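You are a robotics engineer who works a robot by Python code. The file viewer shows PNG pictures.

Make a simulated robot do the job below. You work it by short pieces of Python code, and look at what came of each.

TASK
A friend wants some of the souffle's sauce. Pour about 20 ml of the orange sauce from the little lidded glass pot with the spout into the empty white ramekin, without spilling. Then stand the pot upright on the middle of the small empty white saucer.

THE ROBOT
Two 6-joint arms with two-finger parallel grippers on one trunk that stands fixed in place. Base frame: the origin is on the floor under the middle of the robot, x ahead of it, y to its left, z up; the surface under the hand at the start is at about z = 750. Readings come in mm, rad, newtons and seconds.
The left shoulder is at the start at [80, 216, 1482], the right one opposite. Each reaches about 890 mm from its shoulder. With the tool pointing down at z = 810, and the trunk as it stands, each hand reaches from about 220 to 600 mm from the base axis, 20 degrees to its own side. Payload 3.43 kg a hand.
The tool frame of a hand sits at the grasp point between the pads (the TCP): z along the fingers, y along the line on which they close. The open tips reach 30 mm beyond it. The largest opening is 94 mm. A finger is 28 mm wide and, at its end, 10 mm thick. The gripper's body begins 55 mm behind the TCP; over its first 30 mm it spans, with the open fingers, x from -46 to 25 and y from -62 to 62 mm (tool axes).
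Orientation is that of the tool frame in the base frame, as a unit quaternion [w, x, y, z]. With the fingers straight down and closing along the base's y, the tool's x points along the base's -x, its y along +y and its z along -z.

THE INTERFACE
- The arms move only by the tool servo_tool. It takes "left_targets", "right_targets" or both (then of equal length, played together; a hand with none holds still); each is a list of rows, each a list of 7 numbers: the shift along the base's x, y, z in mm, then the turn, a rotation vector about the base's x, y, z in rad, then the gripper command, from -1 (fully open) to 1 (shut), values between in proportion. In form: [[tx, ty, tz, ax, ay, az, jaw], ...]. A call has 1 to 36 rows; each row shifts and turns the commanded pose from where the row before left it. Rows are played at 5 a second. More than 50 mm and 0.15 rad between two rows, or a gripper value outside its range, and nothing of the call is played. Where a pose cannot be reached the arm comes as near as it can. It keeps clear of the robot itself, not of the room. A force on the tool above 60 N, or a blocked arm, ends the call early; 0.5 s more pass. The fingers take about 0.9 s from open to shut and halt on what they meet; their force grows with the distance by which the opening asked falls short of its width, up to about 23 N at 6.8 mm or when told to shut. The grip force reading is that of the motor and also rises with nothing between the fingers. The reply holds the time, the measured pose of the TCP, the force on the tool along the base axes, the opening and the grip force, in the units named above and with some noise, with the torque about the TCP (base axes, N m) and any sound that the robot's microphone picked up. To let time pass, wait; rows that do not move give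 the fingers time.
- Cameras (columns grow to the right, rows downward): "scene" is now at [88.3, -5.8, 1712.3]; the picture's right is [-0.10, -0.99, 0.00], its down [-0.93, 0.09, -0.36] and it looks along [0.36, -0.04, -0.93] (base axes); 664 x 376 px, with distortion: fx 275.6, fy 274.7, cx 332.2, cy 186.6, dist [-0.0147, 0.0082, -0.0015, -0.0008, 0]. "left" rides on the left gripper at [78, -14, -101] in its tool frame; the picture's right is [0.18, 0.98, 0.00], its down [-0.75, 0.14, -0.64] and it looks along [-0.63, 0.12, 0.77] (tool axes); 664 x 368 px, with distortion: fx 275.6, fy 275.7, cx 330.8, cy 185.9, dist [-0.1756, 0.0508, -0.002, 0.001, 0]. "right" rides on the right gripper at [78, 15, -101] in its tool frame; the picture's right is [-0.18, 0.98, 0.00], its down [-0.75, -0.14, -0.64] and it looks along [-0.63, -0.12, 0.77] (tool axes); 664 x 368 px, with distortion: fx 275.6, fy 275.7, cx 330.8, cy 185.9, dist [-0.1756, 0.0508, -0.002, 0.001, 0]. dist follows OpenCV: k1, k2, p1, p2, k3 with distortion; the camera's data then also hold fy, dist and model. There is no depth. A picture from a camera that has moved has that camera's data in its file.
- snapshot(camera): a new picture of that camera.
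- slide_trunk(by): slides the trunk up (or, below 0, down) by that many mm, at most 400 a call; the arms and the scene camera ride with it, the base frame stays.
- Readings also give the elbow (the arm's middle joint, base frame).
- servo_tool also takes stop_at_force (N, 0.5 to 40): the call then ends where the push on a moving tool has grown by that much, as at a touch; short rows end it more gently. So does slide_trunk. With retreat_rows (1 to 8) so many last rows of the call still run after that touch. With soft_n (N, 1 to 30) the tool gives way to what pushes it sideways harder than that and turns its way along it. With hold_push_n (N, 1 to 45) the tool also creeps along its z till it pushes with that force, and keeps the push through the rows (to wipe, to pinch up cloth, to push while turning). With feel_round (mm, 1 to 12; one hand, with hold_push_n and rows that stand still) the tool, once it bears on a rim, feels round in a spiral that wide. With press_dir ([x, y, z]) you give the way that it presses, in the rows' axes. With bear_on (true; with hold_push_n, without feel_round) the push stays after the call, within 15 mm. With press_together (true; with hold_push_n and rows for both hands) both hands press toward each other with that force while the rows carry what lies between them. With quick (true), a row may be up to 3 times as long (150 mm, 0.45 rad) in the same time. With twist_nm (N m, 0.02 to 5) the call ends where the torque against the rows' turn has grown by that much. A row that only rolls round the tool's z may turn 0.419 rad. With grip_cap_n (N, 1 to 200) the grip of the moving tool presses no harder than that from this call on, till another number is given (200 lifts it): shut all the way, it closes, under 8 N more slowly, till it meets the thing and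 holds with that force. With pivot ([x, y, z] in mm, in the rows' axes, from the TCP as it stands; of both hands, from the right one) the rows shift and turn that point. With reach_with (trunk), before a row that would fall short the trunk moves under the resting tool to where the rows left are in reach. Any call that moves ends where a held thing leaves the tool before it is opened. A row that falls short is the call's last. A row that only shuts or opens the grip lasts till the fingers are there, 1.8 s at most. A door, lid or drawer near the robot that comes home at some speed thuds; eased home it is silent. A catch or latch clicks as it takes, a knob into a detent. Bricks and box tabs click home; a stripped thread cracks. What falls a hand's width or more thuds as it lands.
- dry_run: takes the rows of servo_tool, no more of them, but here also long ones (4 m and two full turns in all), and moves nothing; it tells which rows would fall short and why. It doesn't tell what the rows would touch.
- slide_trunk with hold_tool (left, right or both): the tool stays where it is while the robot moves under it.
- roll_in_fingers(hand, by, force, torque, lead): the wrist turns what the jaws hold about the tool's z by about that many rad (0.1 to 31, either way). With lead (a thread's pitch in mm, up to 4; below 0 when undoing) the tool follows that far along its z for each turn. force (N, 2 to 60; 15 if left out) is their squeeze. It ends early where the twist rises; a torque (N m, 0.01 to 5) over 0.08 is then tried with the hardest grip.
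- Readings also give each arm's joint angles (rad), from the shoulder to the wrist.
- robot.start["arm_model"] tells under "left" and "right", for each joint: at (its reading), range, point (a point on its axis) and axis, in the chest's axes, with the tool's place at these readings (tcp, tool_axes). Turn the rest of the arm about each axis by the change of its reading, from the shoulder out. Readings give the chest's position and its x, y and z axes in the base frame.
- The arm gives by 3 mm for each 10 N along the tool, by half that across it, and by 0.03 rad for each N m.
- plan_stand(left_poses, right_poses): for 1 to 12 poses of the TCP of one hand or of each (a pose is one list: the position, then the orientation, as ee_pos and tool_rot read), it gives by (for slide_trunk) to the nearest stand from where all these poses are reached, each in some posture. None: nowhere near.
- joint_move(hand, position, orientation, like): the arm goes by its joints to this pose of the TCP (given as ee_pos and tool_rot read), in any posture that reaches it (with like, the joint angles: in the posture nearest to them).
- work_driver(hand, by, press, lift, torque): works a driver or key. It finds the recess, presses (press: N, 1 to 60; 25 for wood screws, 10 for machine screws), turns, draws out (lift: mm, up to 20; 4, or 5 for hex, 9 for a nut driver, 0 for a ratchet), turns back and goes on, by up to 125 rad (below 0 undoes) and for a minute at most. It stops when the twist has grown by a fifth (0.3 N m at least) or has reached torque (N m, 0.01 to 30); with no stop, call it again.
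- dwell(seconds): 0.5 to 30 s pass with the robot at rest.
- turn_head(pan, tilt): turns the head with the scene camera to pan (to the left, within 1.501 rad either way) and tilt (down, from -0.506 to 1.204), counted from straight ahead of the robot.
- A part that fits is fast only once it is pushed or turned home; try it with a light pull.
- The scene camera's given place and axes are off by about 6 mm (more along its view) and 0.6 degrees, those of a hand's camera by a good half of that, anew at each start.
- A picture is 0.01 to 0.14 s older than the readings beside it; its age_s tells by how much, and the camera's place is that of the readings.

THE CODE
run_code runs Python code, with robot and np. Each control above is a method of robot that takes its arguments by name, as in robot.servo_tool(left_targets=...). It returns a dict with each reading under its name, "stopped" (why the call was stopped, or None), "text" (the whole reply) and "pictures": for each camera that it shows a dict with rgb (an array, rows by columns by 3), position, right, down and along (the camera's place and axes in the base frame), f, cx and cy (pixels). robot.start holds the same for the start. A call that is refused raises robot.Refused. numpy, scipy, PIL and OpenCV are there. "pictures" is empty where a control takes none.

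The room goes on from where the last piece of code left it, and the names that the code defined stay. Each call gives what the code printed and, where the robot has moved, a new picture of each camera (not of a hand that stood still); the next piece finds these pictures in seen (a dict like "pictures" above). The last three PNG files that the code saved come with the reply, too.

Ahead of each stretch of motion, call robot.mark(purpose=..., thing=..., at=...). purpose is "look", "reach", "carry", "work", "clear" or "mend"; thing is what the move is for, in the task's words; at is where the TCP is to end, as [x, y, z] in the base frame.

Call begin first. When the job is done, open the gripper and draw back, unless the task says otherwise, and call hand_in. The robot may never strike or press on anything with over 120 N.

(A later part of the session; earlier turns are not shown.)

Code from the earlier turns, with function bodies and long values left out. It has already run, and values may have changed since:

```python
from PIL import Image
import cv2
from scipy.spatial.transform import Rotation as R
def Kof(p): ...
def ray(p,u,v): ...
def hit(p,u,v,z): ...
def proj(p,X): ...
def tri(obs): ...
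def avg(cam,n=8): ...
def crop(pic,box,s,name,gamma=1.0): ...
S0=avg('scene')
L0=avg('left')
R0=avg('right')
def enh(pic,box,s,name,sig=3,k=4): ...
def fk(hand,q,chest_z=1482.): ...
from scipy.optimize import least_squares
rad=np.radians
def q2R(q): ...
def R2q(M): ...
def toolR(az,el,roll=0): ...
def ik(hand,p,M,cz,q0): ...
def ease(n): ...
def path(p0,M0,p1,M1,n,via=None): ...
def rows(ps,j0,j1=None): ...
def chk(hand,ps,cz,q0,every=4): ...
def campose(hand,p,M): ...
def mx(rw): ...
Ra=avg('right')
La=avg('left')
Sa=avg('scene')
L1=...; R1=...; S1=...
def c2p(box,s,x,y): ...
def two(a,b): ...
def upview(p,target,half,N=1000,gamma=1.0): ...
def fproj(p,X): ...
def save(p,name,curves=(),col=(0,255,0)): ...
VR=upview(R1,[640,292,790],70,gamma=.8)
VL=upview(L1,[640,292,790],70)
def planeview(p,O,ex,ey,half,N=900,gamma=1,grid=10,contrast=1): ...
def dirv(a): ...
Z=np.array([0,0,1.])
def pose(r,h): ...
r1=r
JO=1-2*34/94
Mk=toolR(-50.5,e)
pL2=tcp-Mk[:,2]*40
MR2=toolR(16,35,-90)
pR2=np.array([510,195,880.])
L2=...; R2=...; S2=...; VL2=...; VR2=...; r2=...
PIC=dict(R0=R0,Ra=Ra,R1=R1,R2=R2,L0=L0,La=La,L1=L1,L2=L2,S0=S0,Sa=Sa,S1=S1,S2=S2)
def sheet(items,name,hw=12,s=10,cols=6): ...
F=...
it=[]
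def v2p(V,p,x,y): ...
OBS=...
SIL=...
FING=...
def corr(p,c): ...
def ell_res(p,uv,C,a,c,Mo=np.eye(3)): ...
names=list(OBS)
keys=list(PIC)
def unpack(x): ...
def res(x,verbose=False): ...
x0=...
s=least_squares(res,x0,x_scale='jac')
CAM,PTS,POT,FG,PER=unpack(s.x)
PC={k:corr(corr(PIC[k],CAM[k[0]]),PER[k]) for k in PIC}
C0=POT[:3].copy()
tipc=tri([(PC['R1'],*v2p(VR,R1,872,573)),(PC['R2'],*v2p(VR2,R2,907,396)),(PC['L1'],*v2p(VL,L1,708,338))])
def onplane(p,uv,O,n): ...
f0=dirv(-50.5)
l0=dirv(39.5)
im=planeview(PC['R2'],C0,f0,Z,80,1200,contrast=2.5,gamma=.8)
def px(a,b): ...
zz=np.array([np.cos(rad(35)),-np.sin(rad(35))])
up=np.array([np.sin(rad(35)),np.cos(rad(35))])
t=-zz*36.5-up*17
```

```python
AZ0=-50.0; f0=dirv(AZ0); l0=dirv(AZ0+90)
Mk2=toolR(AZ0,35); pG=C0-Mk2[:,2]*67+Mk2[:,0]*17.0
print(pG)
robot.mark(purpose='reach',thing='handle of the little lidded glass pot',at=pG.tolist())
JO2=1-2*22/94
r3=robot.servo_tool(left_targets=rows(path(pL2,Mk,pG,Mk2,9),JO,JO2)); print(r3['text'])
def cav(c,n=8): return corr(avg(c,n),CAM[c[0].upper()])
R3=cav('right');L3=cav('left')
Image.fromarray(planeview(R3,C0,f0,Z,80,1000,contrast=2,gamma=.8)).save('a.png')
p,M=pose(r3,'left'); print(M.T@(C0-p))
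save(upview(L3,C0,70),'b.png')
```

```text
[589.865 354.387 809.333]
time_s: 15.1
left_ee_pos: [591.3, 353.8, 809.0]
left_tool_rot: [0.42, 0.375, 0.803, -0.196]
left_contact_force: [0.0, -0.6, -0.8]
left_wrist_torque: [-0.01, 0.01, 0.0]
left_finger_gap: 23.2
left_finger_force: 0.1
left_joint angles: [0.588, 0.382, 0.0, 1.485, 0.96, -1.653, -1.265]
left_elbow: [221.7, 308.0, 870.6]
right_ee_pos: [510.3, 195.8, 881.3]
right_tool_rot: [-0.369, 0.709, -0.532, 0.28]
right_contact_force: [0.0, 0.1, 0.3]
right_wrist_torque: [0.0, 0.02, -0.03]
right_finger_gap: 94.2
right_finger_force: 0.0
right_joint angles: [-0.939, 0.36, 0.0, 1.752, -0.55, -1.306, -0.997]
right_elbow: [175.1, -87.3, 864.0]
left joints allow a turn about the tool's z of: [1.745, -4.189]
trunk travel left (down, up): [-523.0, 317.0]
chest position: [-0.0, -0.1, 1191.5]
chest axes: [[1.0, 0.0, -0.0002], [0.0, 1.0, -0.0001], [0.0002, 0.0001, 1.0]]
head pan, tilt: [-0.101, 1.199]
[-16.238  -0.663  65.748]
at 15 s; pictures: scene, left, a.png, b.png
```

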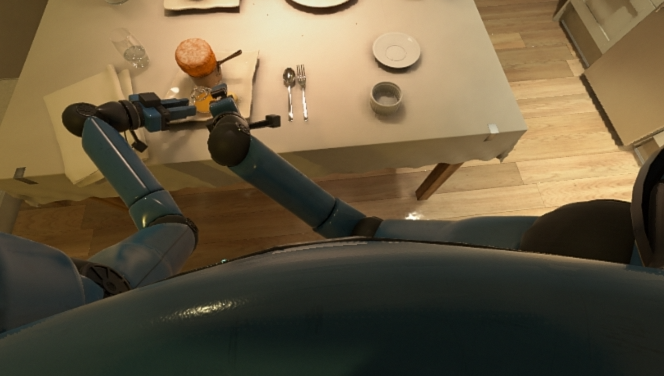

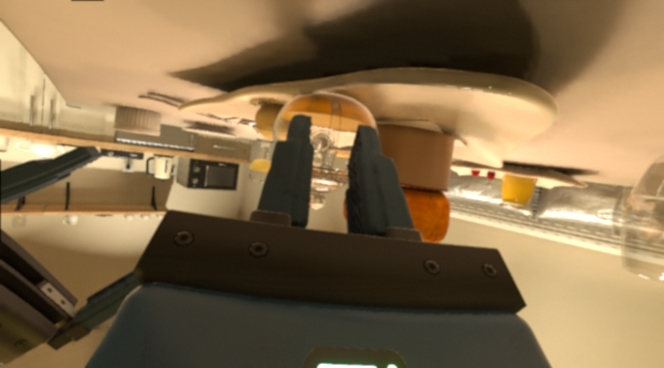

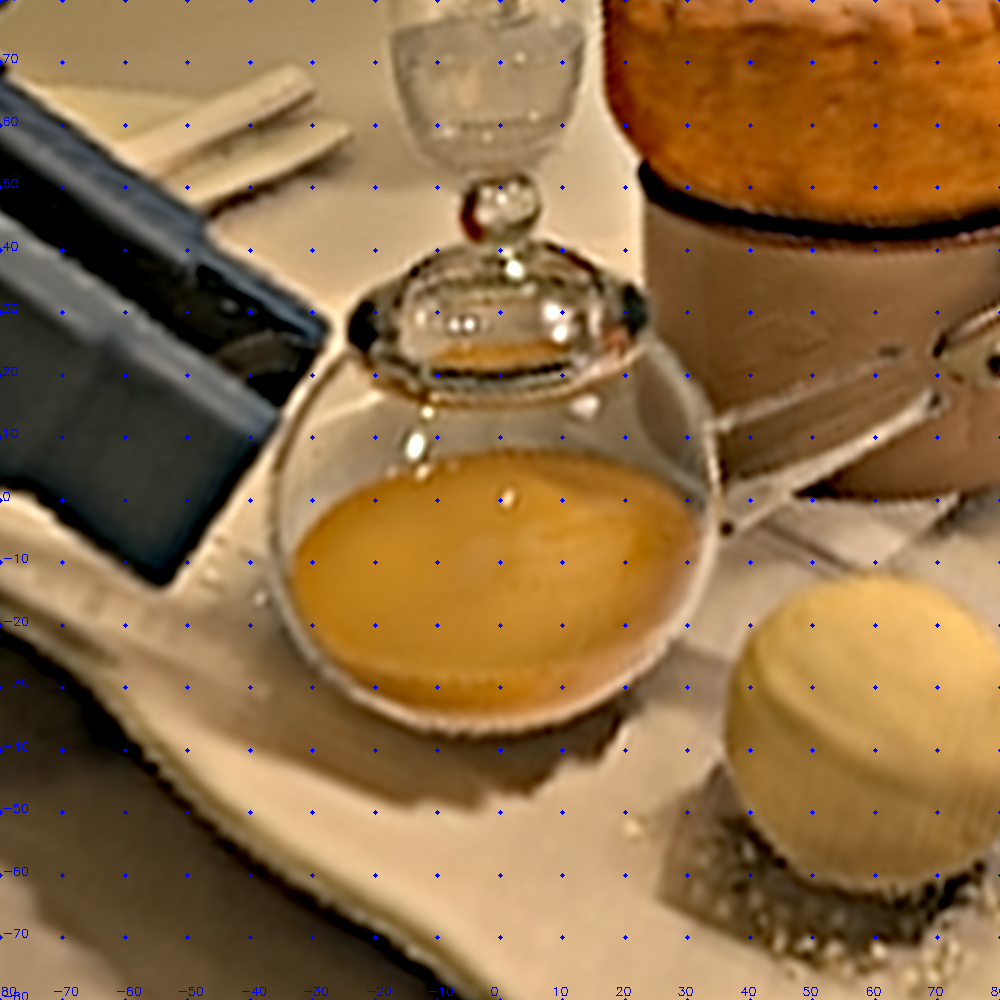

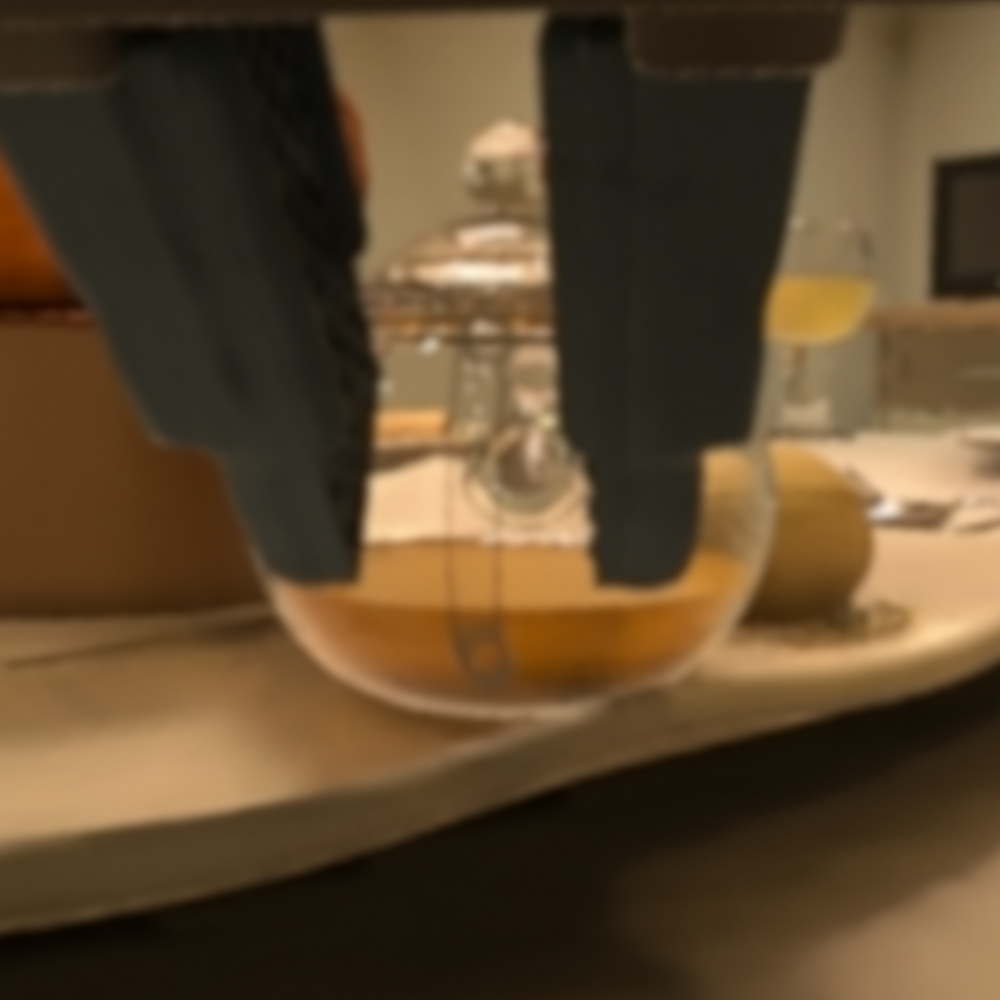

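```python
r4=robot.servo_tool(left_targets=[[0,0,0,0,0,0,.7],[0,0,0,0,0,0,1],[0,0,0,0,0,0,1]])
print({k:r4[k] for k in r4 if k.startswith('left')},r4['stopped'])
R4=cav('right');L4=cav('left')
if 1.5<r4['left_finger_gap']<9:
    robot.mark(purpose='carry',thing='little lidded glass pot with the spout',at=[500,-140,880])
    pL5=pG+Z*15
    r5=robot.servo_tool(left_targets=rows(path(pG,Mk2,pL5,Mk2,5),1)); print(r5['text'])
    R5=cav('right');L5=cav('left')
    d=pose(r5,'left')[0]-pose(r4,'left')[0]
    Image.fromarray(np.hstack([planeview(R4,C0,f0,Z,80,800,contrast=2,gamma=.8),planeview(R5,C0+d,f0,Z,80,800,contrast=2,gamma=.8)])).save('a.png')
    Image.fromarray(np.hstack([upview(L4,C0,60,800)['rgb'],upview(L5,C0+d,60,800)['rgb']]).astype('uint8')).save('b.png')
```

```text
{'left_ee_pos': [591.0, 354.1, 808.9], 'left_tool_rot': [0.42, 0.375, 0.803, -0.196], 'left_contact_force': [-0.7, 0.1, 1.3], 'left_mean force': [-0.31, -0.21, 0.04], 'left_wrist_torque': [0.01, 0.0, -0.06], 'left_finger_gap': 5.0, 'left_finger_force': 23.2, 'left_joint angles': [0.588, 0.382, 0.0, 1.484, 0.96, -1.653, -1.267], 'left_elbow': [221.7, 308.0, 870.6], "left joints allow a turn about the tool's z of": [1.745, -4.189]} None
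time_s: 17.6
left_ee_pos: [591.8, 354.9, 825.4]
left_tool_rot: [0.419, 0.374, 0.804, -0.196]
left_contact_force: [-0.2, -1.0, -1.4]
left_wrist_torque: [0.07, 0.08, 0.02]
left_finger_gap: 5.0
left_finger_force: 23.1
left_joint angles: [0.588, 0.393, 0.0, 1.518, 0.96, -1.681, -1.229]
left_elbow: [224.7, 311.7, 871.7]
right_ee_pos: [509.6, 196.3, 879.9]
right_tool_rot: [-0.369, 0.709, -0.532, 0.28]
right_contact_force: [1.1, 0.0, -0.2]
right_wrist_torque: [0.03, 0.06, 0.01]
right_finger_gap: 94.2
right_finger_force: 0.1
right_joint angles: [-0.939, 0.36, 0.0, 1.752, -0.55, -1.309, -0.997]
right_elbow: [175.1, -87.3, 864.0]
left joints allow a turn about the tool's z of: [1.745, -4.189]
trunk travel left (down, up): [-523.0, 317.0]
chest position: [0.2, -0.1, 1191.5]
chest axes: [[1.0, 0.0, -0.0003], [0.0, 1.0, -0.0002], [0.0003, 0.0002, 1.0]]
head pan, tilt: [-0.101, 1.199]
at 18 s; pictures: scene, left, a.png, b.png
```

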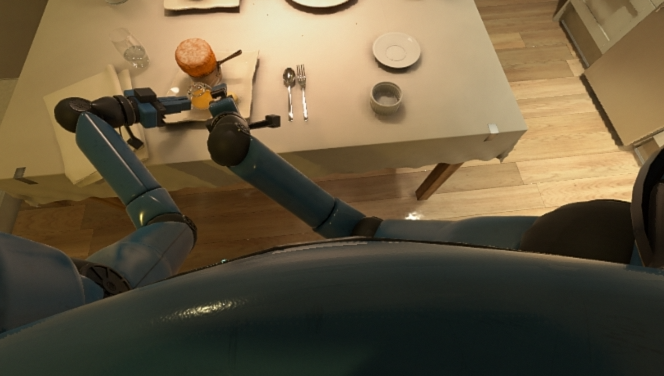

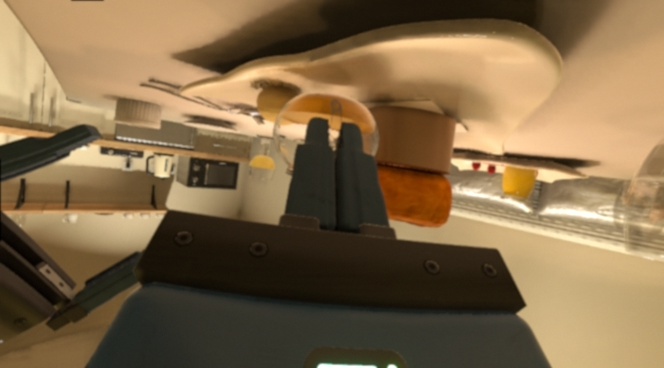

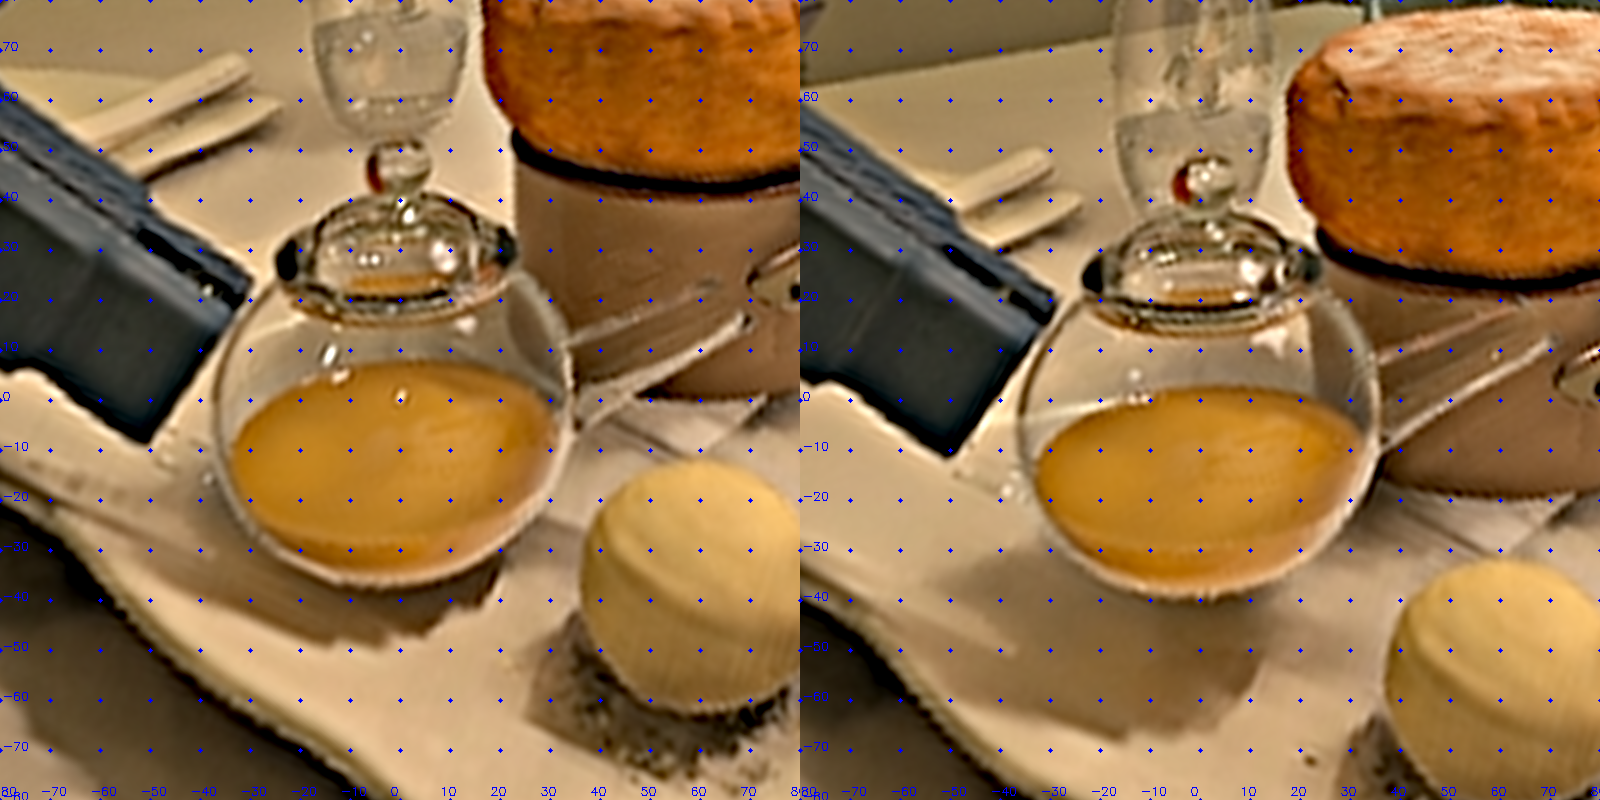

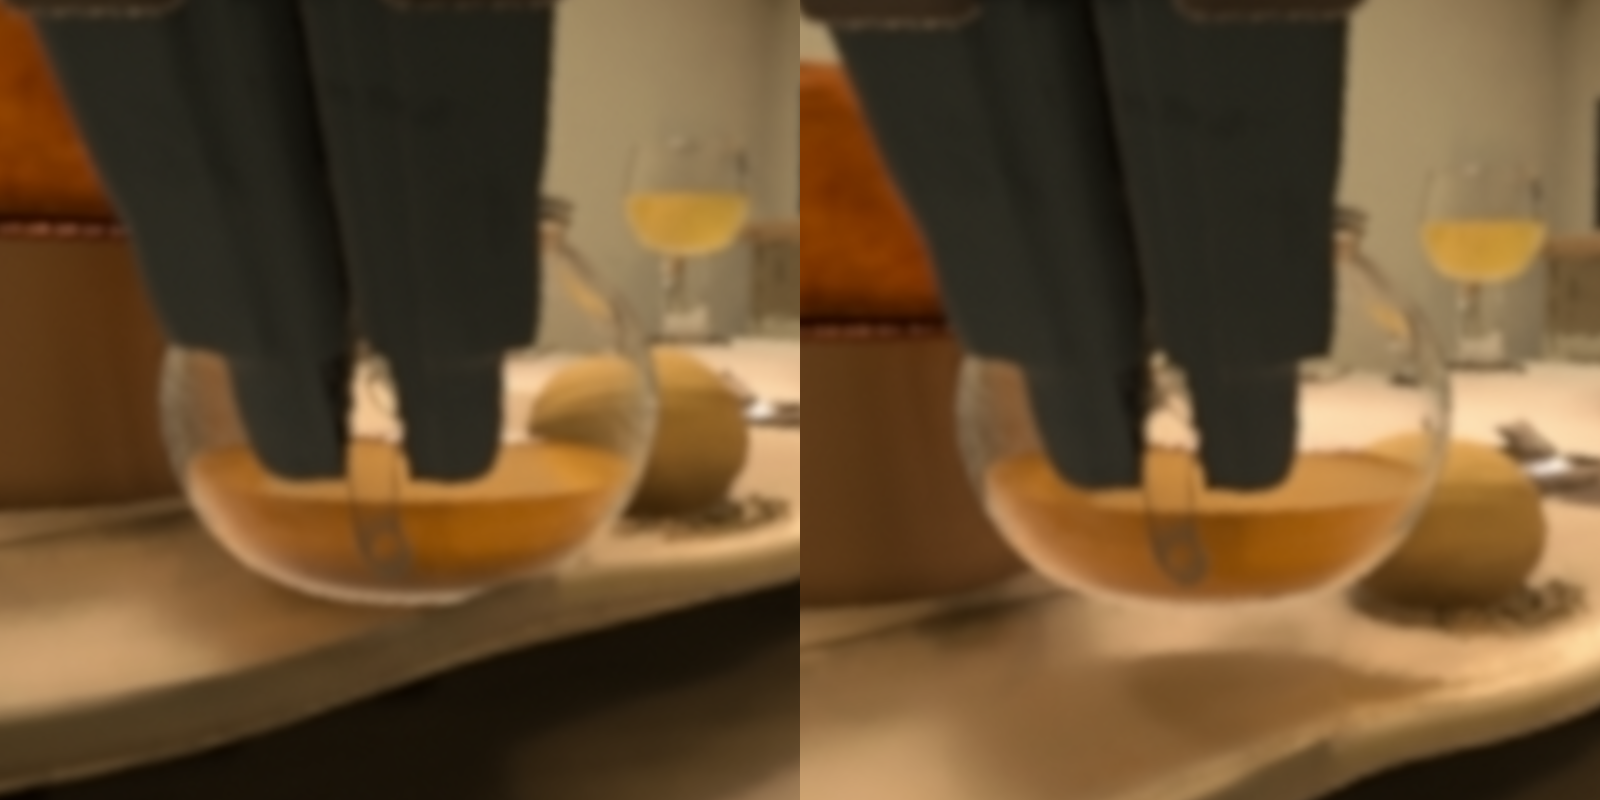

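```python
def circ(C,r,n=120): t=np.linspace(0,2*np.pi,n,endpoint=False); return np.array(C,float)+r*np.stack([np.cos(t),np.sin(t),0*t],1)
def cres(p,uv,C,r):
    c=fproj(p,circ(C,r,720)); out=[]; cen=c.mean(0)
    for x in np.array(uv):
        i=np.argmin(((c-x)**2).sum(1)); t=c[(i+1)%720]-c[i-1]; n=np.array([t[1],-t[0]]); n/=np.linalg.norm(n); n*=np.sign(n@(c[i]-cen)); out.append((x-c[i])@n)
    return np.array(out)
lq=dict(L2=[v2p(VL2,L2,*a) for a in [(400,534),(330,548),(700,548),(440,630),(520,631),(620,626),(700,610),(330,607),(285,572),(760,578)]],
 R2=[v2p(VR2,R2,*a) for a in [(400,456),(510,441),(620,462),(322,520),(350,482),(690,505)]],
 L1=[v2p(VL,L1,*a) for a in [(180,630),(240,585),(410,552),(560,575),(647,630)]])
s=least_squares(lambda x:np.concatenate([cres(PC[k],uv,C0+Z*x[0],x[1]) for k,uv in lq.items()]),[-10,32],diff_step=1e-3); print(s.x,s.fun.round(1)); LQ=s.x
V=upview(PC['L2'],C0,45,1000); save(V,'a.png',[circ(C0+Z*LQ[0],LQ[1]),np.array([C0+l0*36.3*np.cos(t)+Z*31.1*np.sin(t) for t in np.linspace(0,6.28,100)])])
RC=np.array([582,-203,795.])
Vs={k:upview(PC[k],RC-Z*15,60,530,gamma=.8) for k in('R0','S2','L2')}
Vs2={k:upview(PC[k],[768,-272,762],85,530,gamma=.8) for k in('R0','La','L2')}
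Image.fromarray(np.vstack([np.hstack([v['rgb'] for v in d.values()]) for d in(Vs,Vs2)]).astype('uint8')).save('b.png')
```

```text
[-9.6   33.446] [ 0.2  0.  -0.5  0.7  0.3  0.2 -0.4 -0.3 -0.2 -0.2  0.7  0.6  0.1 -0.4  0.3  0.7 -0.5  0.1  0.6 -0.2 -0.3]
at 18 s; pictures: a.png, b.png
```

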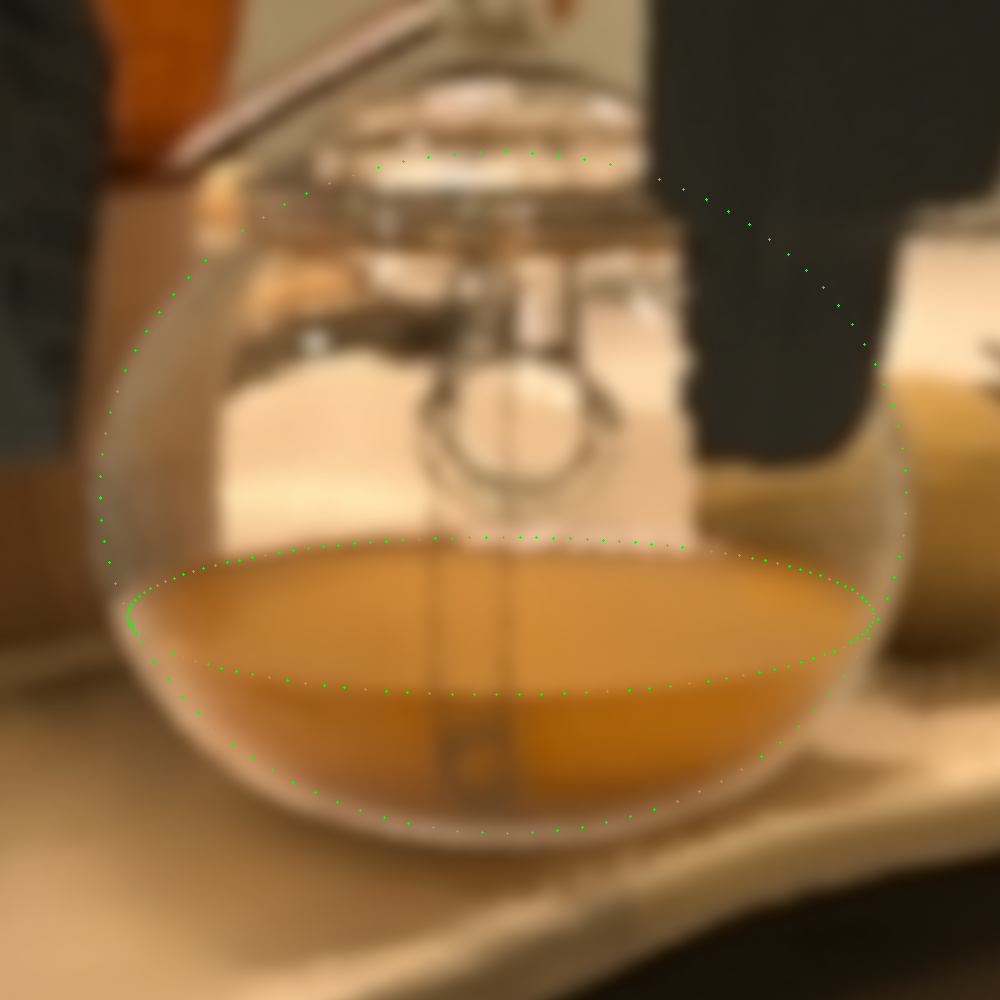

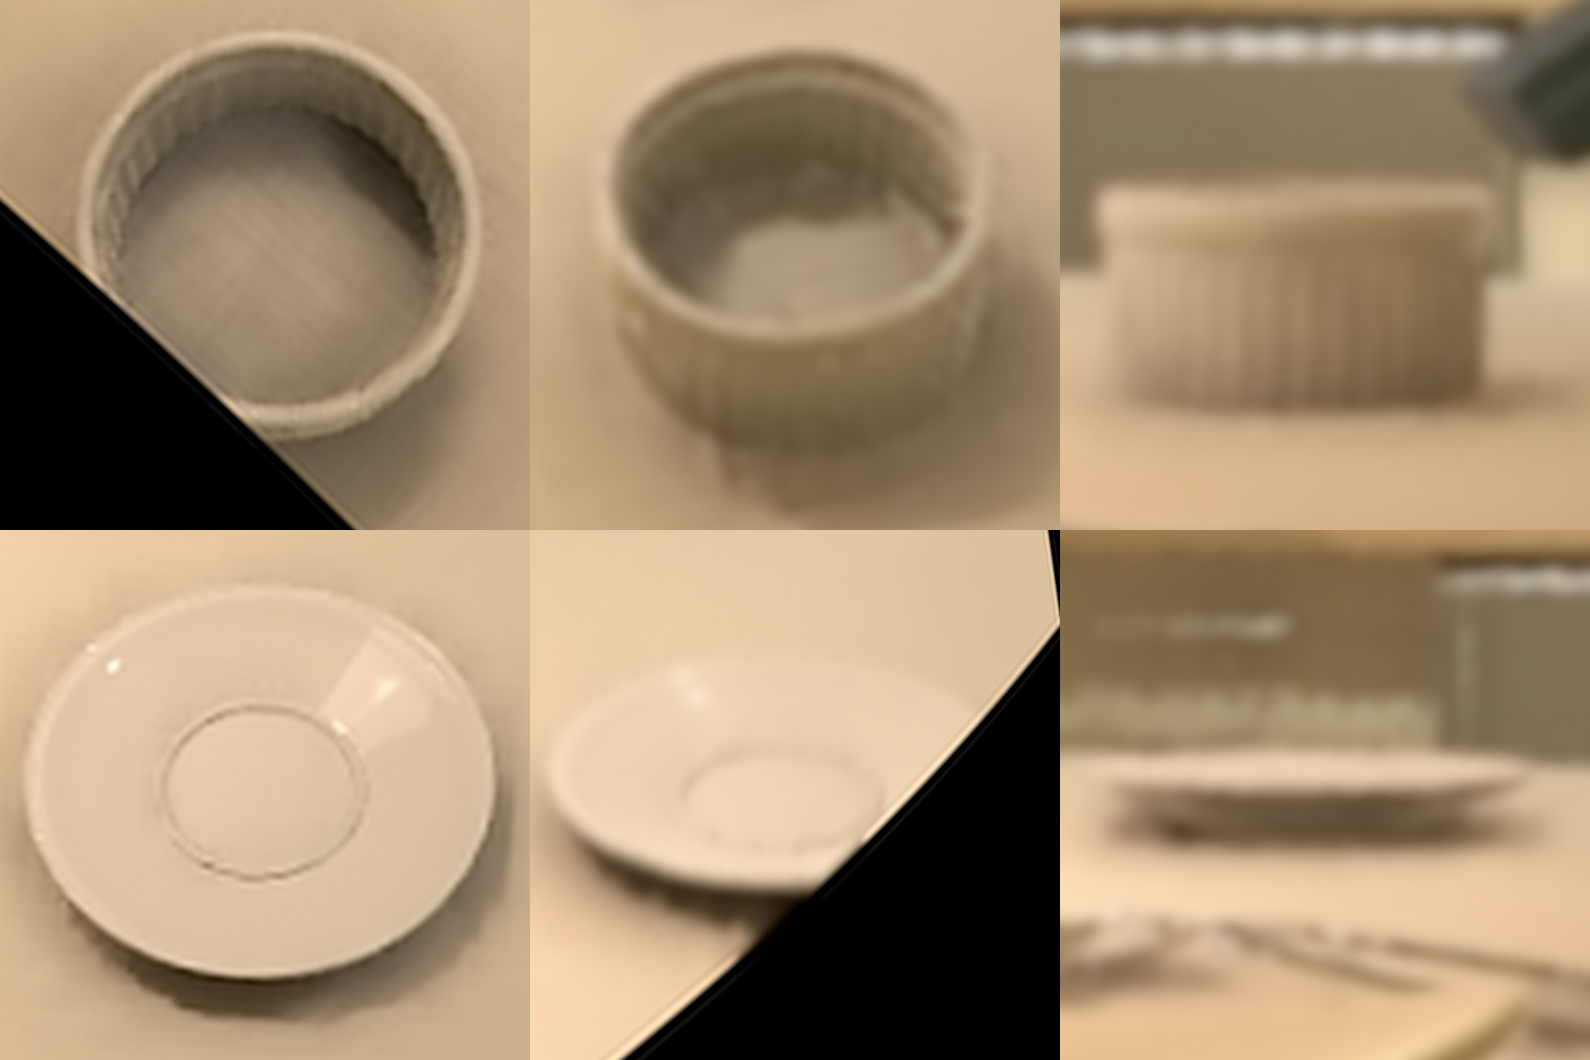

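```python
def fitc(obs,x0):
    s=least_squares(lambda x:np.concatenate([cres(p,uv,x0[:3]+x[:3]-10,x0[3]+x[3]-10) for p,uv in obs]),np.zeros(4)+10,diff_step=1e-3); return x0+s.x-10,s.fun.round(1)
def ob(V,k,pts,ox,oy): return (PC[k],[v2p(V[k],PC[k],x-ox,y-oy) for x,y in pts])
ramobs=[ob(Vs,'R0',[(78,225),(100,140),(180,55),(280,30),(380,55),(455,130),(482,225),(455,325)],0,0),ob(Vs,'S2',[(598,190),(650,90),(795,45),(930,90),(990,190),(930,295),(795,340),(660,295)],530,0),ob(Vs,'L2',[(1095,193),(1490,193),(1290,180),(1290,205)],1060,0)]
RAM,f=fitc(ramobs,np.array([582,-205,796,44.])); print(RAM,f)
sauobs=[ob(Vs2,'R0',[(22,780),(90,640),(260,580),(430,645),(496,780),(430,917),(260,976),(90,915)],0,530),ob(Vs2,'La',[(548,770),(620,690),(770,652),(920,690),(620,852),(770,883)],530,530),ob(Vs2,'L2',[(1090,770),(1535,770),(1310,750),(1310,790)],1060,530)]
SAU,f=fitc(sauobs,np.array([768,-272,770,72.])); print(SAU,f)
wellobs=[ob(Vs2,'R0',[(160,790),(263,703),(367,790),(263,878)],0,530),ob(Vs2,'La',[(685,800),(783,750),(884,800),(783,852)],530,530)]
print(fitc(wellobs,np.array([768,-272,760,32.])))
g=np.arange(-36,36.01,.5); GX,GY,GZ=np.meshgrid(g,g,g+.13,indexing='ij')
def potvox(a=35.3,c=30.2,floor=-26.5):
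    m=((GX/a)**2+(GY/a)**2+(GZ/c)**2<1)&(GZ>floor); return GX[m],GZ[m]
for fl in(-25,-26.5,-28):
    vx,vz=potvox(floor=fl); V0=(vz<-9.6).sum()/8000; print('floor',fl,'V0',V0)
    for lip in((69,16),(67.6,19.5)):
        print(lip,[(t,round(V0-((-(vx-lip[0])*np.sin(rad(t))+(vz-lip[1])*np.cos(rad(t)))<0).sum()/8000,1)) for t in range(18,40,2)])
```

```text
[ 588.942 -202.797  797.287   43.893] [ 0.4  0.1  0.3  0.   0.  -0.4 -0.3 -0.4 -0.9 -0.   0.5  0.7  0.9 -0.1 -0.6 -1.4  0.7  0.4  0.2  0.9]
[ 774.08  -271.009  771.896   74.296] [ 0.5  0.4  0.2 -0.4  0.2  0.3 -0.1 -0.1 -0.6  0.   1.2 -1.  -0.6 -0.4 -0.1  0.3  0.   1.1]
(array([ 772.454, -271.979,  759.214,   32.839]), array([ 0.4,  0.4,  0.4,  0.2, -0.7,  0. , -0.4,  0.2]))
floor -25 V0 39.279875
(69, 16) [(18, np.float64(-13.2)), (20, np.float64(-4.4)), (22, np.float64(3.9)), (24, np.float64(11.6)), (26, np.float64(18.5)), (28, np.float64(24.3)), (30, np.float64(29.0)), (32, np.float64(32.7)), (34, np.float64(35.5)), (36, np.float64(37.5)), (38, np.float64(38.7))]
(67.6, 19.5) [(18, np.float64(-27.4)), (20, np.float64(-18.1)), (22, np.float64(-9.2)), (24, np.float64(-0.8)), (26, np.float64(7.1)), (28, np.float64(14.4)), (30, np.float64(20.7)), (32, np.float64(25.9)), (34, np.float64(30.2)), (36, np.float64(33.5)), (38, np.float64(36.0))]
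floor -26.5 V0 40.84625
(69, 16) [(18, np.float64(-13.2)), (20, np.float64(-4.4)), (22, np.float64(3.9)), (24, np.float64(11.6)), (26, np.float64(18.5)), (28, np.float64(24.6)), (30, np.float64(29.6)), (32, np.float64(33.6)), (34, np.float64(36.7)), (36, np.float64(38.9)), (38, np.float64(40.2))]
(67.6, 19.5) [(18, np.float64(-27.4)), (20, np.float64(-18.1)), (22, np.float64(-9.2)), (24, np.float64(-0.8)), (26, np.float64(7.1)), (28, np.float64(14.4)), (30, np.float64(20.9)), (32, np.float64(26.4)), (34, np.float64(31.0)), (36, np.float64(34.6)), (38, np.float64(37.3))]
floor -28 V0 41.894625
(69, 16) [(18, np.float64(-13.2)), (20, np.float64(-4.4)), (22, np.float64(3.9)), (24, np.float64(11.6)), (26, np.float64(18.5)), (28, np.float64(24.6)), (30, np.float64(29.9)), (32, np.float64(34.1)), (34, np.float64(37.4)), (36, np.float64(39.8)), (38, np.float64(41.3))]
(67.6, 19.5) [(18, np.float64(-27.4)), (20, np.float64(-18.1)), (22, np.float64(-9.2)), (24, np.float64(-0.8)), (26, np.float64(7.1)), (28, np.float64(14.4)), (30, np.float64(20.9)), (32, np.float64(26.6)), (34, np.float64(31.4)), (36, np.float64(35.2)), (38, np.float64(38.2))]
at 18 s; pictures: none, as the robot has not moved
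```

```python
p4,M4=pose(r4,'left')
Mpot0=np.stack([f0,l0,Z],1)
# pot frame in the tool frame
Rtp=M4.T@Mpot0; ttp=M4.T@(C0-p4); print(ttp)
LIP=np.array([69,0,16.])
def potM(az,t): return np.stack([dirv(az),dirv(az+90),Z],1)@R.from_rotvec([0,rad(t),0]).as_matrix()
def tool_from_pot(C,Mp): M=Mp@Rtp.T; return np.array(C)-M@ttp,M
def pot_from_tool(p,M): return p+M@ttp,M@Rtp
AZP=-42
lipW=np.array([*RAM[:2],817.])-dirv(AZP)*6
def pourpose(t): Mp=potM(AZP,t); return tool_from_pot(lipW-Mp@LIP,Mp)
for t in(15,20,25,30,35,40):
    p,M=pourpose(t); print(t,p,pot_from_tool(p,M)[0],ik('left',p,M,1191.5,[-.7,.6,0,1.5,0,-1.7,0]))
def potpts(C,Mp):
    a=np.linspace(0,6.28,40); L=[np.stack([36.3*np.cos(a)*np.cos(b),36.3*np.sin(a)*np.cos(b),0*a+31.1*np.sin(b)],1) for b in np.linspace(-1.2,1.2,9)]
    L+=[np.linspace([35,0,-6],[70,0,15],15),np.linspace([33,0,12],[65,0,24],15),np.linspace([0,0,30],[0,0,53],8)]
    return np.vstack(L)@Mp.T+C
def box(lo,hi,n=5): return np.array(np.meshgrid(*[np.linspace(a,b,n) for a,b in zip(lo,hi)])).reshape(3,-1).T
def handpts(p,M,gap,side):
    L=[box([-14,gap/2,-55],[14,gap/2+15,30]),box([-14,-gap/2-15,-55],[14,-gap/2,30]),box([-46,-65,-130],[25,65,-55],7),box([-45,-45,-250],[45,45,-130]),box([25,side*15-18,-135],[100,side*15+18,-90])]
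    return np.vstack(L)@M.T+p
from scipy.spatial import cKDTree
def dist(a,b): return round(cKDTree(a).query(b)[0].min(),1)
for t in (15,20,30): print('pot-rim',t,dist(potpts(*pot_from_tool(*pourpose(t))),np.vstack([circ(RAM[:3],44),circ(RAM[:3],39)])))
ims=[]
for az,el,ro,cam in[(5,60,0,[505,-335,925]),(0,50,0,[520,-335,915]),(-5,62,0,[515,-330,915]),(10,50,-25,[500,-345,935])]:
    M=toolR(az,el,ro); p=np.array(cam)-M@[78,15,-101]; cp=campose('right',p,M); cp['rgb']=R1['rgb']
    pp=potpts(*pot_from_tool(*pourpose(27))); h=handpts(p,M,94,1)
    ps_=tool_from_pot([773,-272,845],potM(-50,0))
    print(p.round(),ik('right',p,M,1191.5,[.2,.3,0,1.8,0,-1.7,0]),dist(h,pp),dist(h,handpts(*pourpose(27),5,-1)),dist(h,handpts(*ps_,5,-1)),h[:,2].min())
    save(cp,'t.png',[circ(RAM[:3],44),circ([*RAM[:2],756],37),pp,circ(SAU[:3],74)]); ims.append(np.array(Image.open('t.png')))
import os; os.remove('t.png')
Image.fromarray(np.vstack([np.hstack(ims[:2]),np.hstack(ims[2:])])).save('a.png')
```

```text
[-16.561  -0.626  66.038]
15 [ 491.25  -113.912  859.137] [ 531.876 -151.414  819.404] (array([-0.655,  0.241,  0.   ,  1.995,  0.051, -1.536, -0.062]), np.float64(3.318517226861605e-13))
20 [ 494.335 -116.691  869.965] [ 532.232 -151.735  825.564] (array([-0.659,  0.317,  0.   ,  1.962,  0.044, -1.666, -0.057]), np.float64(2.857111801444744e-13))
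25 [ 498.111 -120.09   880.39 ] [ 532.985 -152.413  831.66 ] (array([-0.662,  0.395,  0.   ,  1.914,  0.037, -1.782, -0.054]), np.float64(4.103026756377601e-13))
30 [ 502.547 -124.084  890.332] [ 534.131 -153.445  837.644] (array([-0.666,  0.473,  0.   ,  1.85 ,  0.031, -1.883, -0.052]), np.float64(2.3375347708559493e-13))
35 [ 507.61  -128.643  899.716] [ 535.659 -154.821  843.47 ] (array([-0.669,  0.551,  0.   ,  1.772,  0.025, -1.97 , -0.051]), np.float64(3.342301941193184e-13))
40 [ 513.262 -133.732  908.471] [ 537.56  -156.532  849.096] (array([-0.672,  0.615,  0.   ,  1.686,  0.019, -2.007, -0.051]), np.float64(7.398060645601544))
pot-rim 15 4.6
pot-rim 20 8.3
pot-rim 30 15.7
[ 624. -340.  877.] (array([ 0.292,  0.454,  0.   ,  1.801,  0.189, -1.759, -0.297]), np.float64(4.105368632801779e-13)) 88.8 123.6 46.1 843.5506721042385
[ 645. -350.  888.] (array([ 0.301,  0.421,  0.   ,  1.821,  0.191, -1.567, -0.234]), np.float64(1.1378322664034463e-13)) 114.5 130.4 48.5 855.7865849713525
[ 630. -355.  862.] (array([ 0.281,  0.464,  0.   ,  1.744,  0.091, -1.727, -0.157]), np.float64(3.0526729872441916e-13)) 105.2 131.7 46.8 829.3800453537775
[ 619. -304.  907.] (array([ 0.266,  0.385,  0.   ,  1.955,  0.28 , -1.687, -0.75 ]), np.float64(1.5381646132868254e-13)) 68.4 98.7 36.3 859.1645088129807
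at 18 s; pictures: a.png
```

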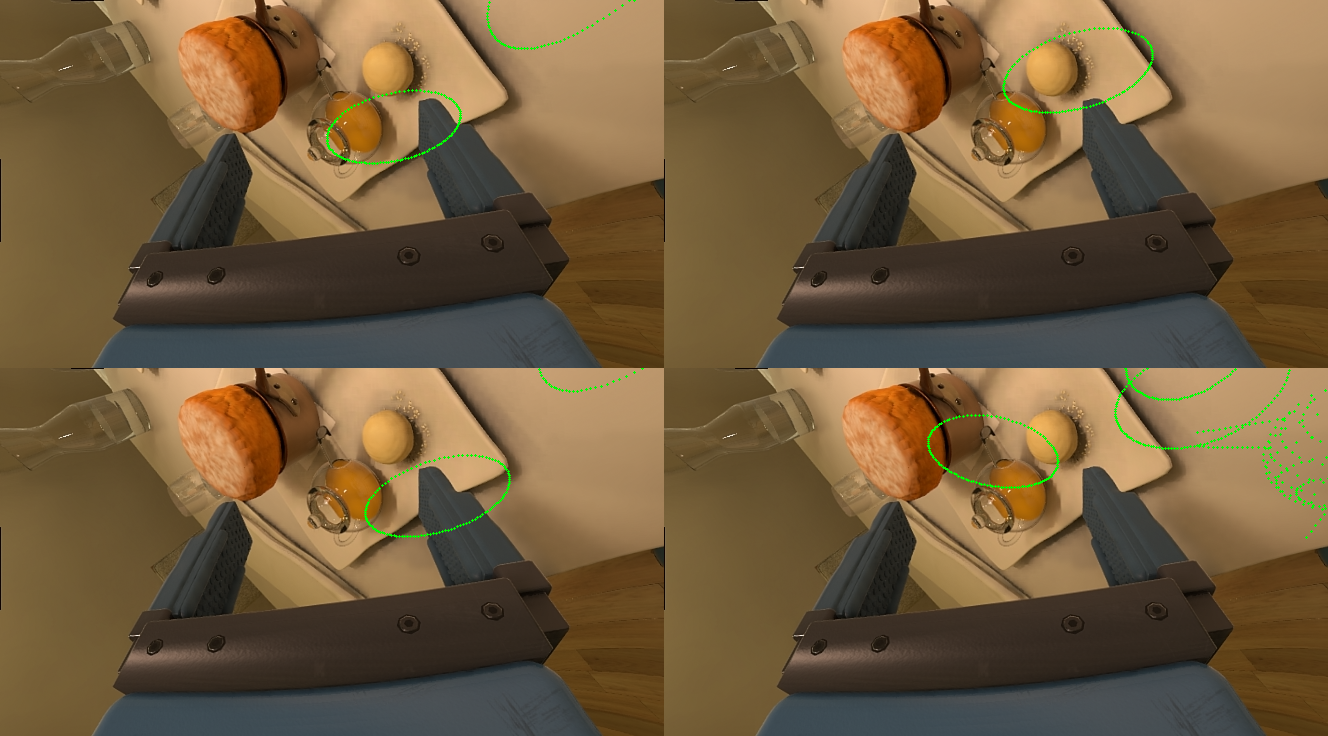

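```python
lipW=np.array([*RAM[:2],820.])-dirv(AZP)*6
mask=np.ones((368,664),np.uint8)
cv2.fillPoly(mask,[np.array([(95,368),(113,318),(135,245),(185,175),(220,135),(235,132),(253,173),(233,245),(445,218),(418,147),(418,98),(440,98),(475,125),(525,192),(548,205),(570,262),(548,297),(582,368)])],0)
mask[0]=mask[-1]=0;mask[:,0]=mask[:,-1]=0
DT=cv2.distanceTransform(mask,cv2.DIST_L2,3)-cv2.distanceTransform(1-mask,cv2.DIST_L2,3)
def vis(cp,X):
    uv=fproj(cp,X); c=np.clip(uv,0,[663,367]); z=(X-cp['position'])@cp['along']
    return np.where(z>20,DT[c[:,1].astype(int),c[:,0].astype(int)]-np.linalg.norm(uv-c,axis=1),-300)
pp=potpts(*pot_from_tool(*pourpose(27))); obst=cKDTree(np.vstack([pp,handpts(*pourpose(27),5,-1),circ(RAM[:3],44),potpts(np.array([532,-151,850.]),potM(AZP,0))]))
need=np.vstack([circ(RAM[:3],44,16),circ([*RAM[:2],756],37,12),pp[-38:-8:5]])
from scipy.optimize import differential_evolution
def cost(x,v=False):
    az,el,ro,va,ve,D=x; M=toolR(az,el,ro); cam=np.array([*RAM[:2],765])-toolR(va,ve)[:,2]*D; p=cam-M@[78,15,-101]; cp=campose('right',p,M)
    h=handpts(p,M,94,1); cl=obst.query(h[::3])[0].min()
    c=D/10+np.clip(12-vis(cp,need),0,300).mean()*3+np.clip(3-vis(cp,pp[:360:9]),0,100).mean()*.5+max(0,55-cl)+max(0,815-h[:,2].min())+R.from_matrix(M@MR2.T).magnitude()*2
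    if v: return p,M,cp,cl,h[:,2].min()
    return c
ims=[];cands=[]
for seed,rb in enumerate([(-130,-70),(-70,-30),(-30,20),(-160,-130)]):
    s=differential_evolution(cost,[(-30,60),(0,75),rb,(45,85),(42,52),(170,320)],seed=seed,maxiter=40,popsize=12,polish=False)
    p,M,cp,cl,zm=cost(s.x,True); cands.append((p,M)); print(s.x.round(),round(s.fun,1),p.round(),round(cl),round(zm),ik('right',p,M,1191.5,[.2,.3,0,1.8,0,-1.7,-1]))
    cp['rgb']=R1['rgb']*(1-.7*mask[...,None]); save(cp,'t.png',[circ(RAM[:3],44),circ([*RAM[:2],756],37),pp,circ(SAU[:3],74)]); ims.append(np.array(Image.open('t.png')))
os.remove('t.png')
Image.fromarray(np.vstack([np.hstack(ims[:2]),np.hstack(ims[2:])])).save('a.png')
```

```text
[ 39.  42. -78.  63.  44. 266.] 27.3 [ 531. -256.  905.] 55 837 (array([ 0.393,  0.2  ,  0.   ,  2.151,  0.74 , -1.79 , -2.062]), np.float64(2.8357536027451185e-13))
[ 60.  55. -46.  80.  43. 250.] 26.3 [ 572. -263.  890.] 55 834 (array([ 0.335,  0.442,  0.   ,  1.822,  0.688, -2.007, -1.804]), np.float64(3.5792910951293666))
[ 57.  63. -29.  65.  43. 261.] 27.8 [ 548. -268.  887.] 56 841 (array([ 0.309,  0.368,  0.   ,  1.936,  0.546, -2.007, -1.488]), np.float64(23.786793773004845))
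[  12.   75. -159.   77.   52.  261.] 28.8 [ 505. -327.  855.] 57 817 (array([ 0.289,  0.242,  0.   ,  2.089,  0.168, -2.007, -3.002]), np.float64(45.020996769508535))
at 18 s; pictures: a.png
```

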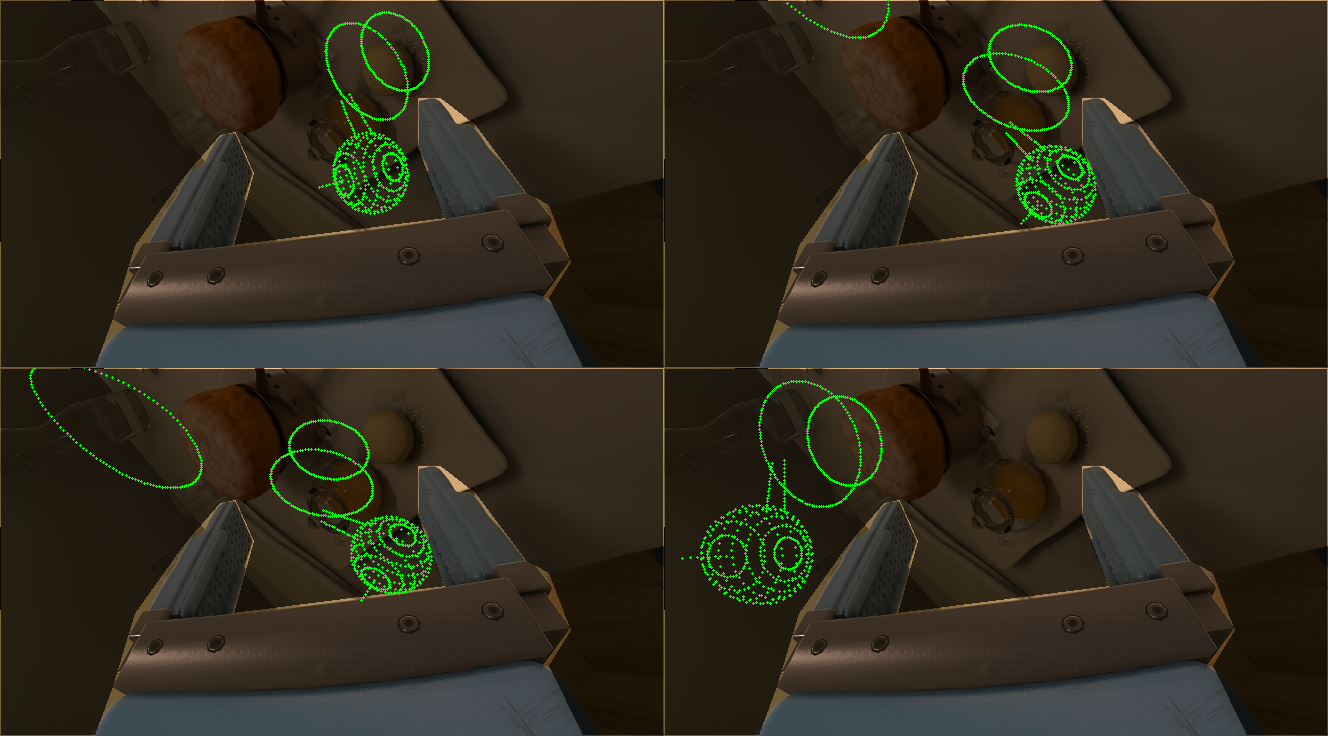

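```python
from math import comb
def bez(cp,s):
    cp=[np.array(c,float) for c in cp];k=len(cp)-1;u=np.linspace(0,1,600)[:,None]
    B=sum(comb(k,i)*u**i*(1-u)**(k-i)*cp[i] for i in range(k+1)); L=np.r_[0,np.cumsum(np.linalg.norm(np.diff(B,axis=0),axis=1))]
    return np.stack([np.interp(s*L[-1],L,B[:,i]) for i in range(3)],1)
def sm(x): x=np.clip(x,0,1); return x*x*(3-2*x)
pR3,MR3=cands[0]
n=30; s=ease(n)
Cs,Ms=pot_from_tool(pL5,Mk2)
Ce=lipW+Z*8-potM(AZP,12)@LIP
Cp=bez([Cs,Cs+[-5,0,85],Cs+[-30,-30,75],Ce+[15,70,35],Ce],s)
psL=[tool_from_pot(Cp[i],potM(AZ0+(AZP-AZ0)*s[i],12*sm((i/n-.65)/.35))) for i in range(n+1)]; psL[0]=(pL5,Mk2)
psR=path(pR2,MR2,pR3,MR3,26,via=[[505,-30,925]]); psR+= [psR[-1]]*4
sph=np.random.randn(600,3);sph/=np.linalg.norm(sph,axis=1)[:,None]
env=np.vstack([np.array([639,236,772])+22*sph,np.linspace([725,262,815],[742,185,840],20)]+[circ([722,303,z],54) for z in range(760,880,10)]+[circ(RAM[:3],44)])
for i in range(0,n+1,2):
    a=np.vstack([potpts(*pot_from_tool(*psL[i])),handpts(*psL[i],5,-1)]); h=handpts(*psR[i],94,1)
    print(i,Cp[i].round(),dist(a,env),dist(a,h),dist(h,env),a[:,2].min().round())
chk('left',psL,1191.5,r5['left_joint angles'],6);chk('right',psR,1191.5,r5['right_joint angles'],6)
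rl=rows(psL,1);rr=rows(psR,-1);print(mx(rl),mx(rr),robot.dry_run(left_targets=rl,right_targets=rr)['text'])
```

```text
0 [630. 305. 800.] 1.5 108.1 125.4 771.0
2 [630. 305. 806.] 4.8 114.3 127.8 777.0
4 [628. 304. 822.] 4.3 119.4 135.6 793.0
6 [623. 293. 845.] 10.8 122.3 151.3 816.0
8 [613. 263. 860.] 26.4 121.8 177.3 831.0
10 [602. 221. 866.] 48.3 123.2 186.8 837.0
12 [592. 174. 867.] 67.7 124.9 164.8 838.0
14 [581. 123. 865.] 101.0 124.6 121.1 836.0
16 [572.  70. 862.] 143.2 120.8 84.3 833.0
18 [562.  19. 857.] 150.1 115.3 62.2 828.0
20 [554. -29. 852.] 107.9 107.7 56.1 823.0
22 [547. -71. 846.] 71.6 98.6 59.5 817.0
24 [ 540. -105.  840.] 42.9 90.2 65.4 810.0
26 [ 536. -131.  834.] 23.6 79.8 67.8 804.0
28 [ 533. -146.  829.] 12.9 65.5 67.8 798.0
30 [ 532. -151.  827.] 9.3 61.3 67.8 796.0
0 [590. 354. 824.] [ 0.59  0.39  0.    1.52  0.96 -1.68 -1.23] 0.0 elb [223. 310. 870.] wr [482. 483. 942.]
6 [581. 342. 869.] [ 0.57  0.38  0.    1.68  0.97 -1.74 -1.09] 0.0 elb [222. 308. 869.] wr [472. 469. 986.]
12 [549. 221. 891.] [ 0.35  0.19  0.    2.04  0.86 -1.67 -0.82] 0.0 elb [177. 251. 843.] wr [ 435.  345. 1008.]
18 [518.  64. 881.] [-0.1   0.03  0.    2.21  0.55 -1.42 -0.52] 0.0 elb [127. 211. 831.] wr [398. 183. 998.]
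24 [496. -63. 869.] [-0.52  0.1   0.    2.13  0.18 -1.36 -0.18] 0.0 elb [142. 180. 835.] wr [ 380.   44. 1000.]
30 [ 490. -113.  863.] [-0.65  0.21  0.    2.03  0.06 -1.49 -0.06] 0.0 elb [169. 147. 845.] wr [ 386.  -18. 1013.]
0 [510. 195. 880.] [-0.94  0.36  0.    1.75 -0.54 -1.31 -1.  ] 0.0 elb [176. -86. 865.] wr [349. 149. 998.]
6 [509. 138. 890.] [-0.83  0.26  0.    1.95 -0.41 -1.35 -1.14] 0.0 elb [ 166. -120.  851.] wr [ 352.   85. 1011.]
12 [512.  -3. 907.] [-0.46  0.09  0.    2.27 -0.01 -1.46 -1.48] 0.0 elb [ 143. -184.  834.] wr [ 367.  -73. 1034.]
18 [ 521. -159.  911.] [ 0.1   0.1   0.    2.3   0.51 -1.65 -1.86] 0.0 elb [ 151. -223.  835.] wr [ 392. -246. 1044.]
24 [ 530. -250.  905.] [ 0.38  0.19  0.    2.17  0.73 -1.78 -2.05] 0.0 elb [ 178. -254.  843.] wr [ 411. -346. 1042.]
30 [ 531. -256.  905.] [ 0.39  0.2   0.    2.15  0.74 -1.79 -2.06] 0.0 elb [ 180. -257.  844.] wr [ 412. -353. 1041.]
(np.float64(27.05364142765645), np.float64(0.03002653776995785)) (np.float64(27.27406485997928), np.float64(0.020630935832453796)) every row is in reach
at 18 s; pictures: scene
```

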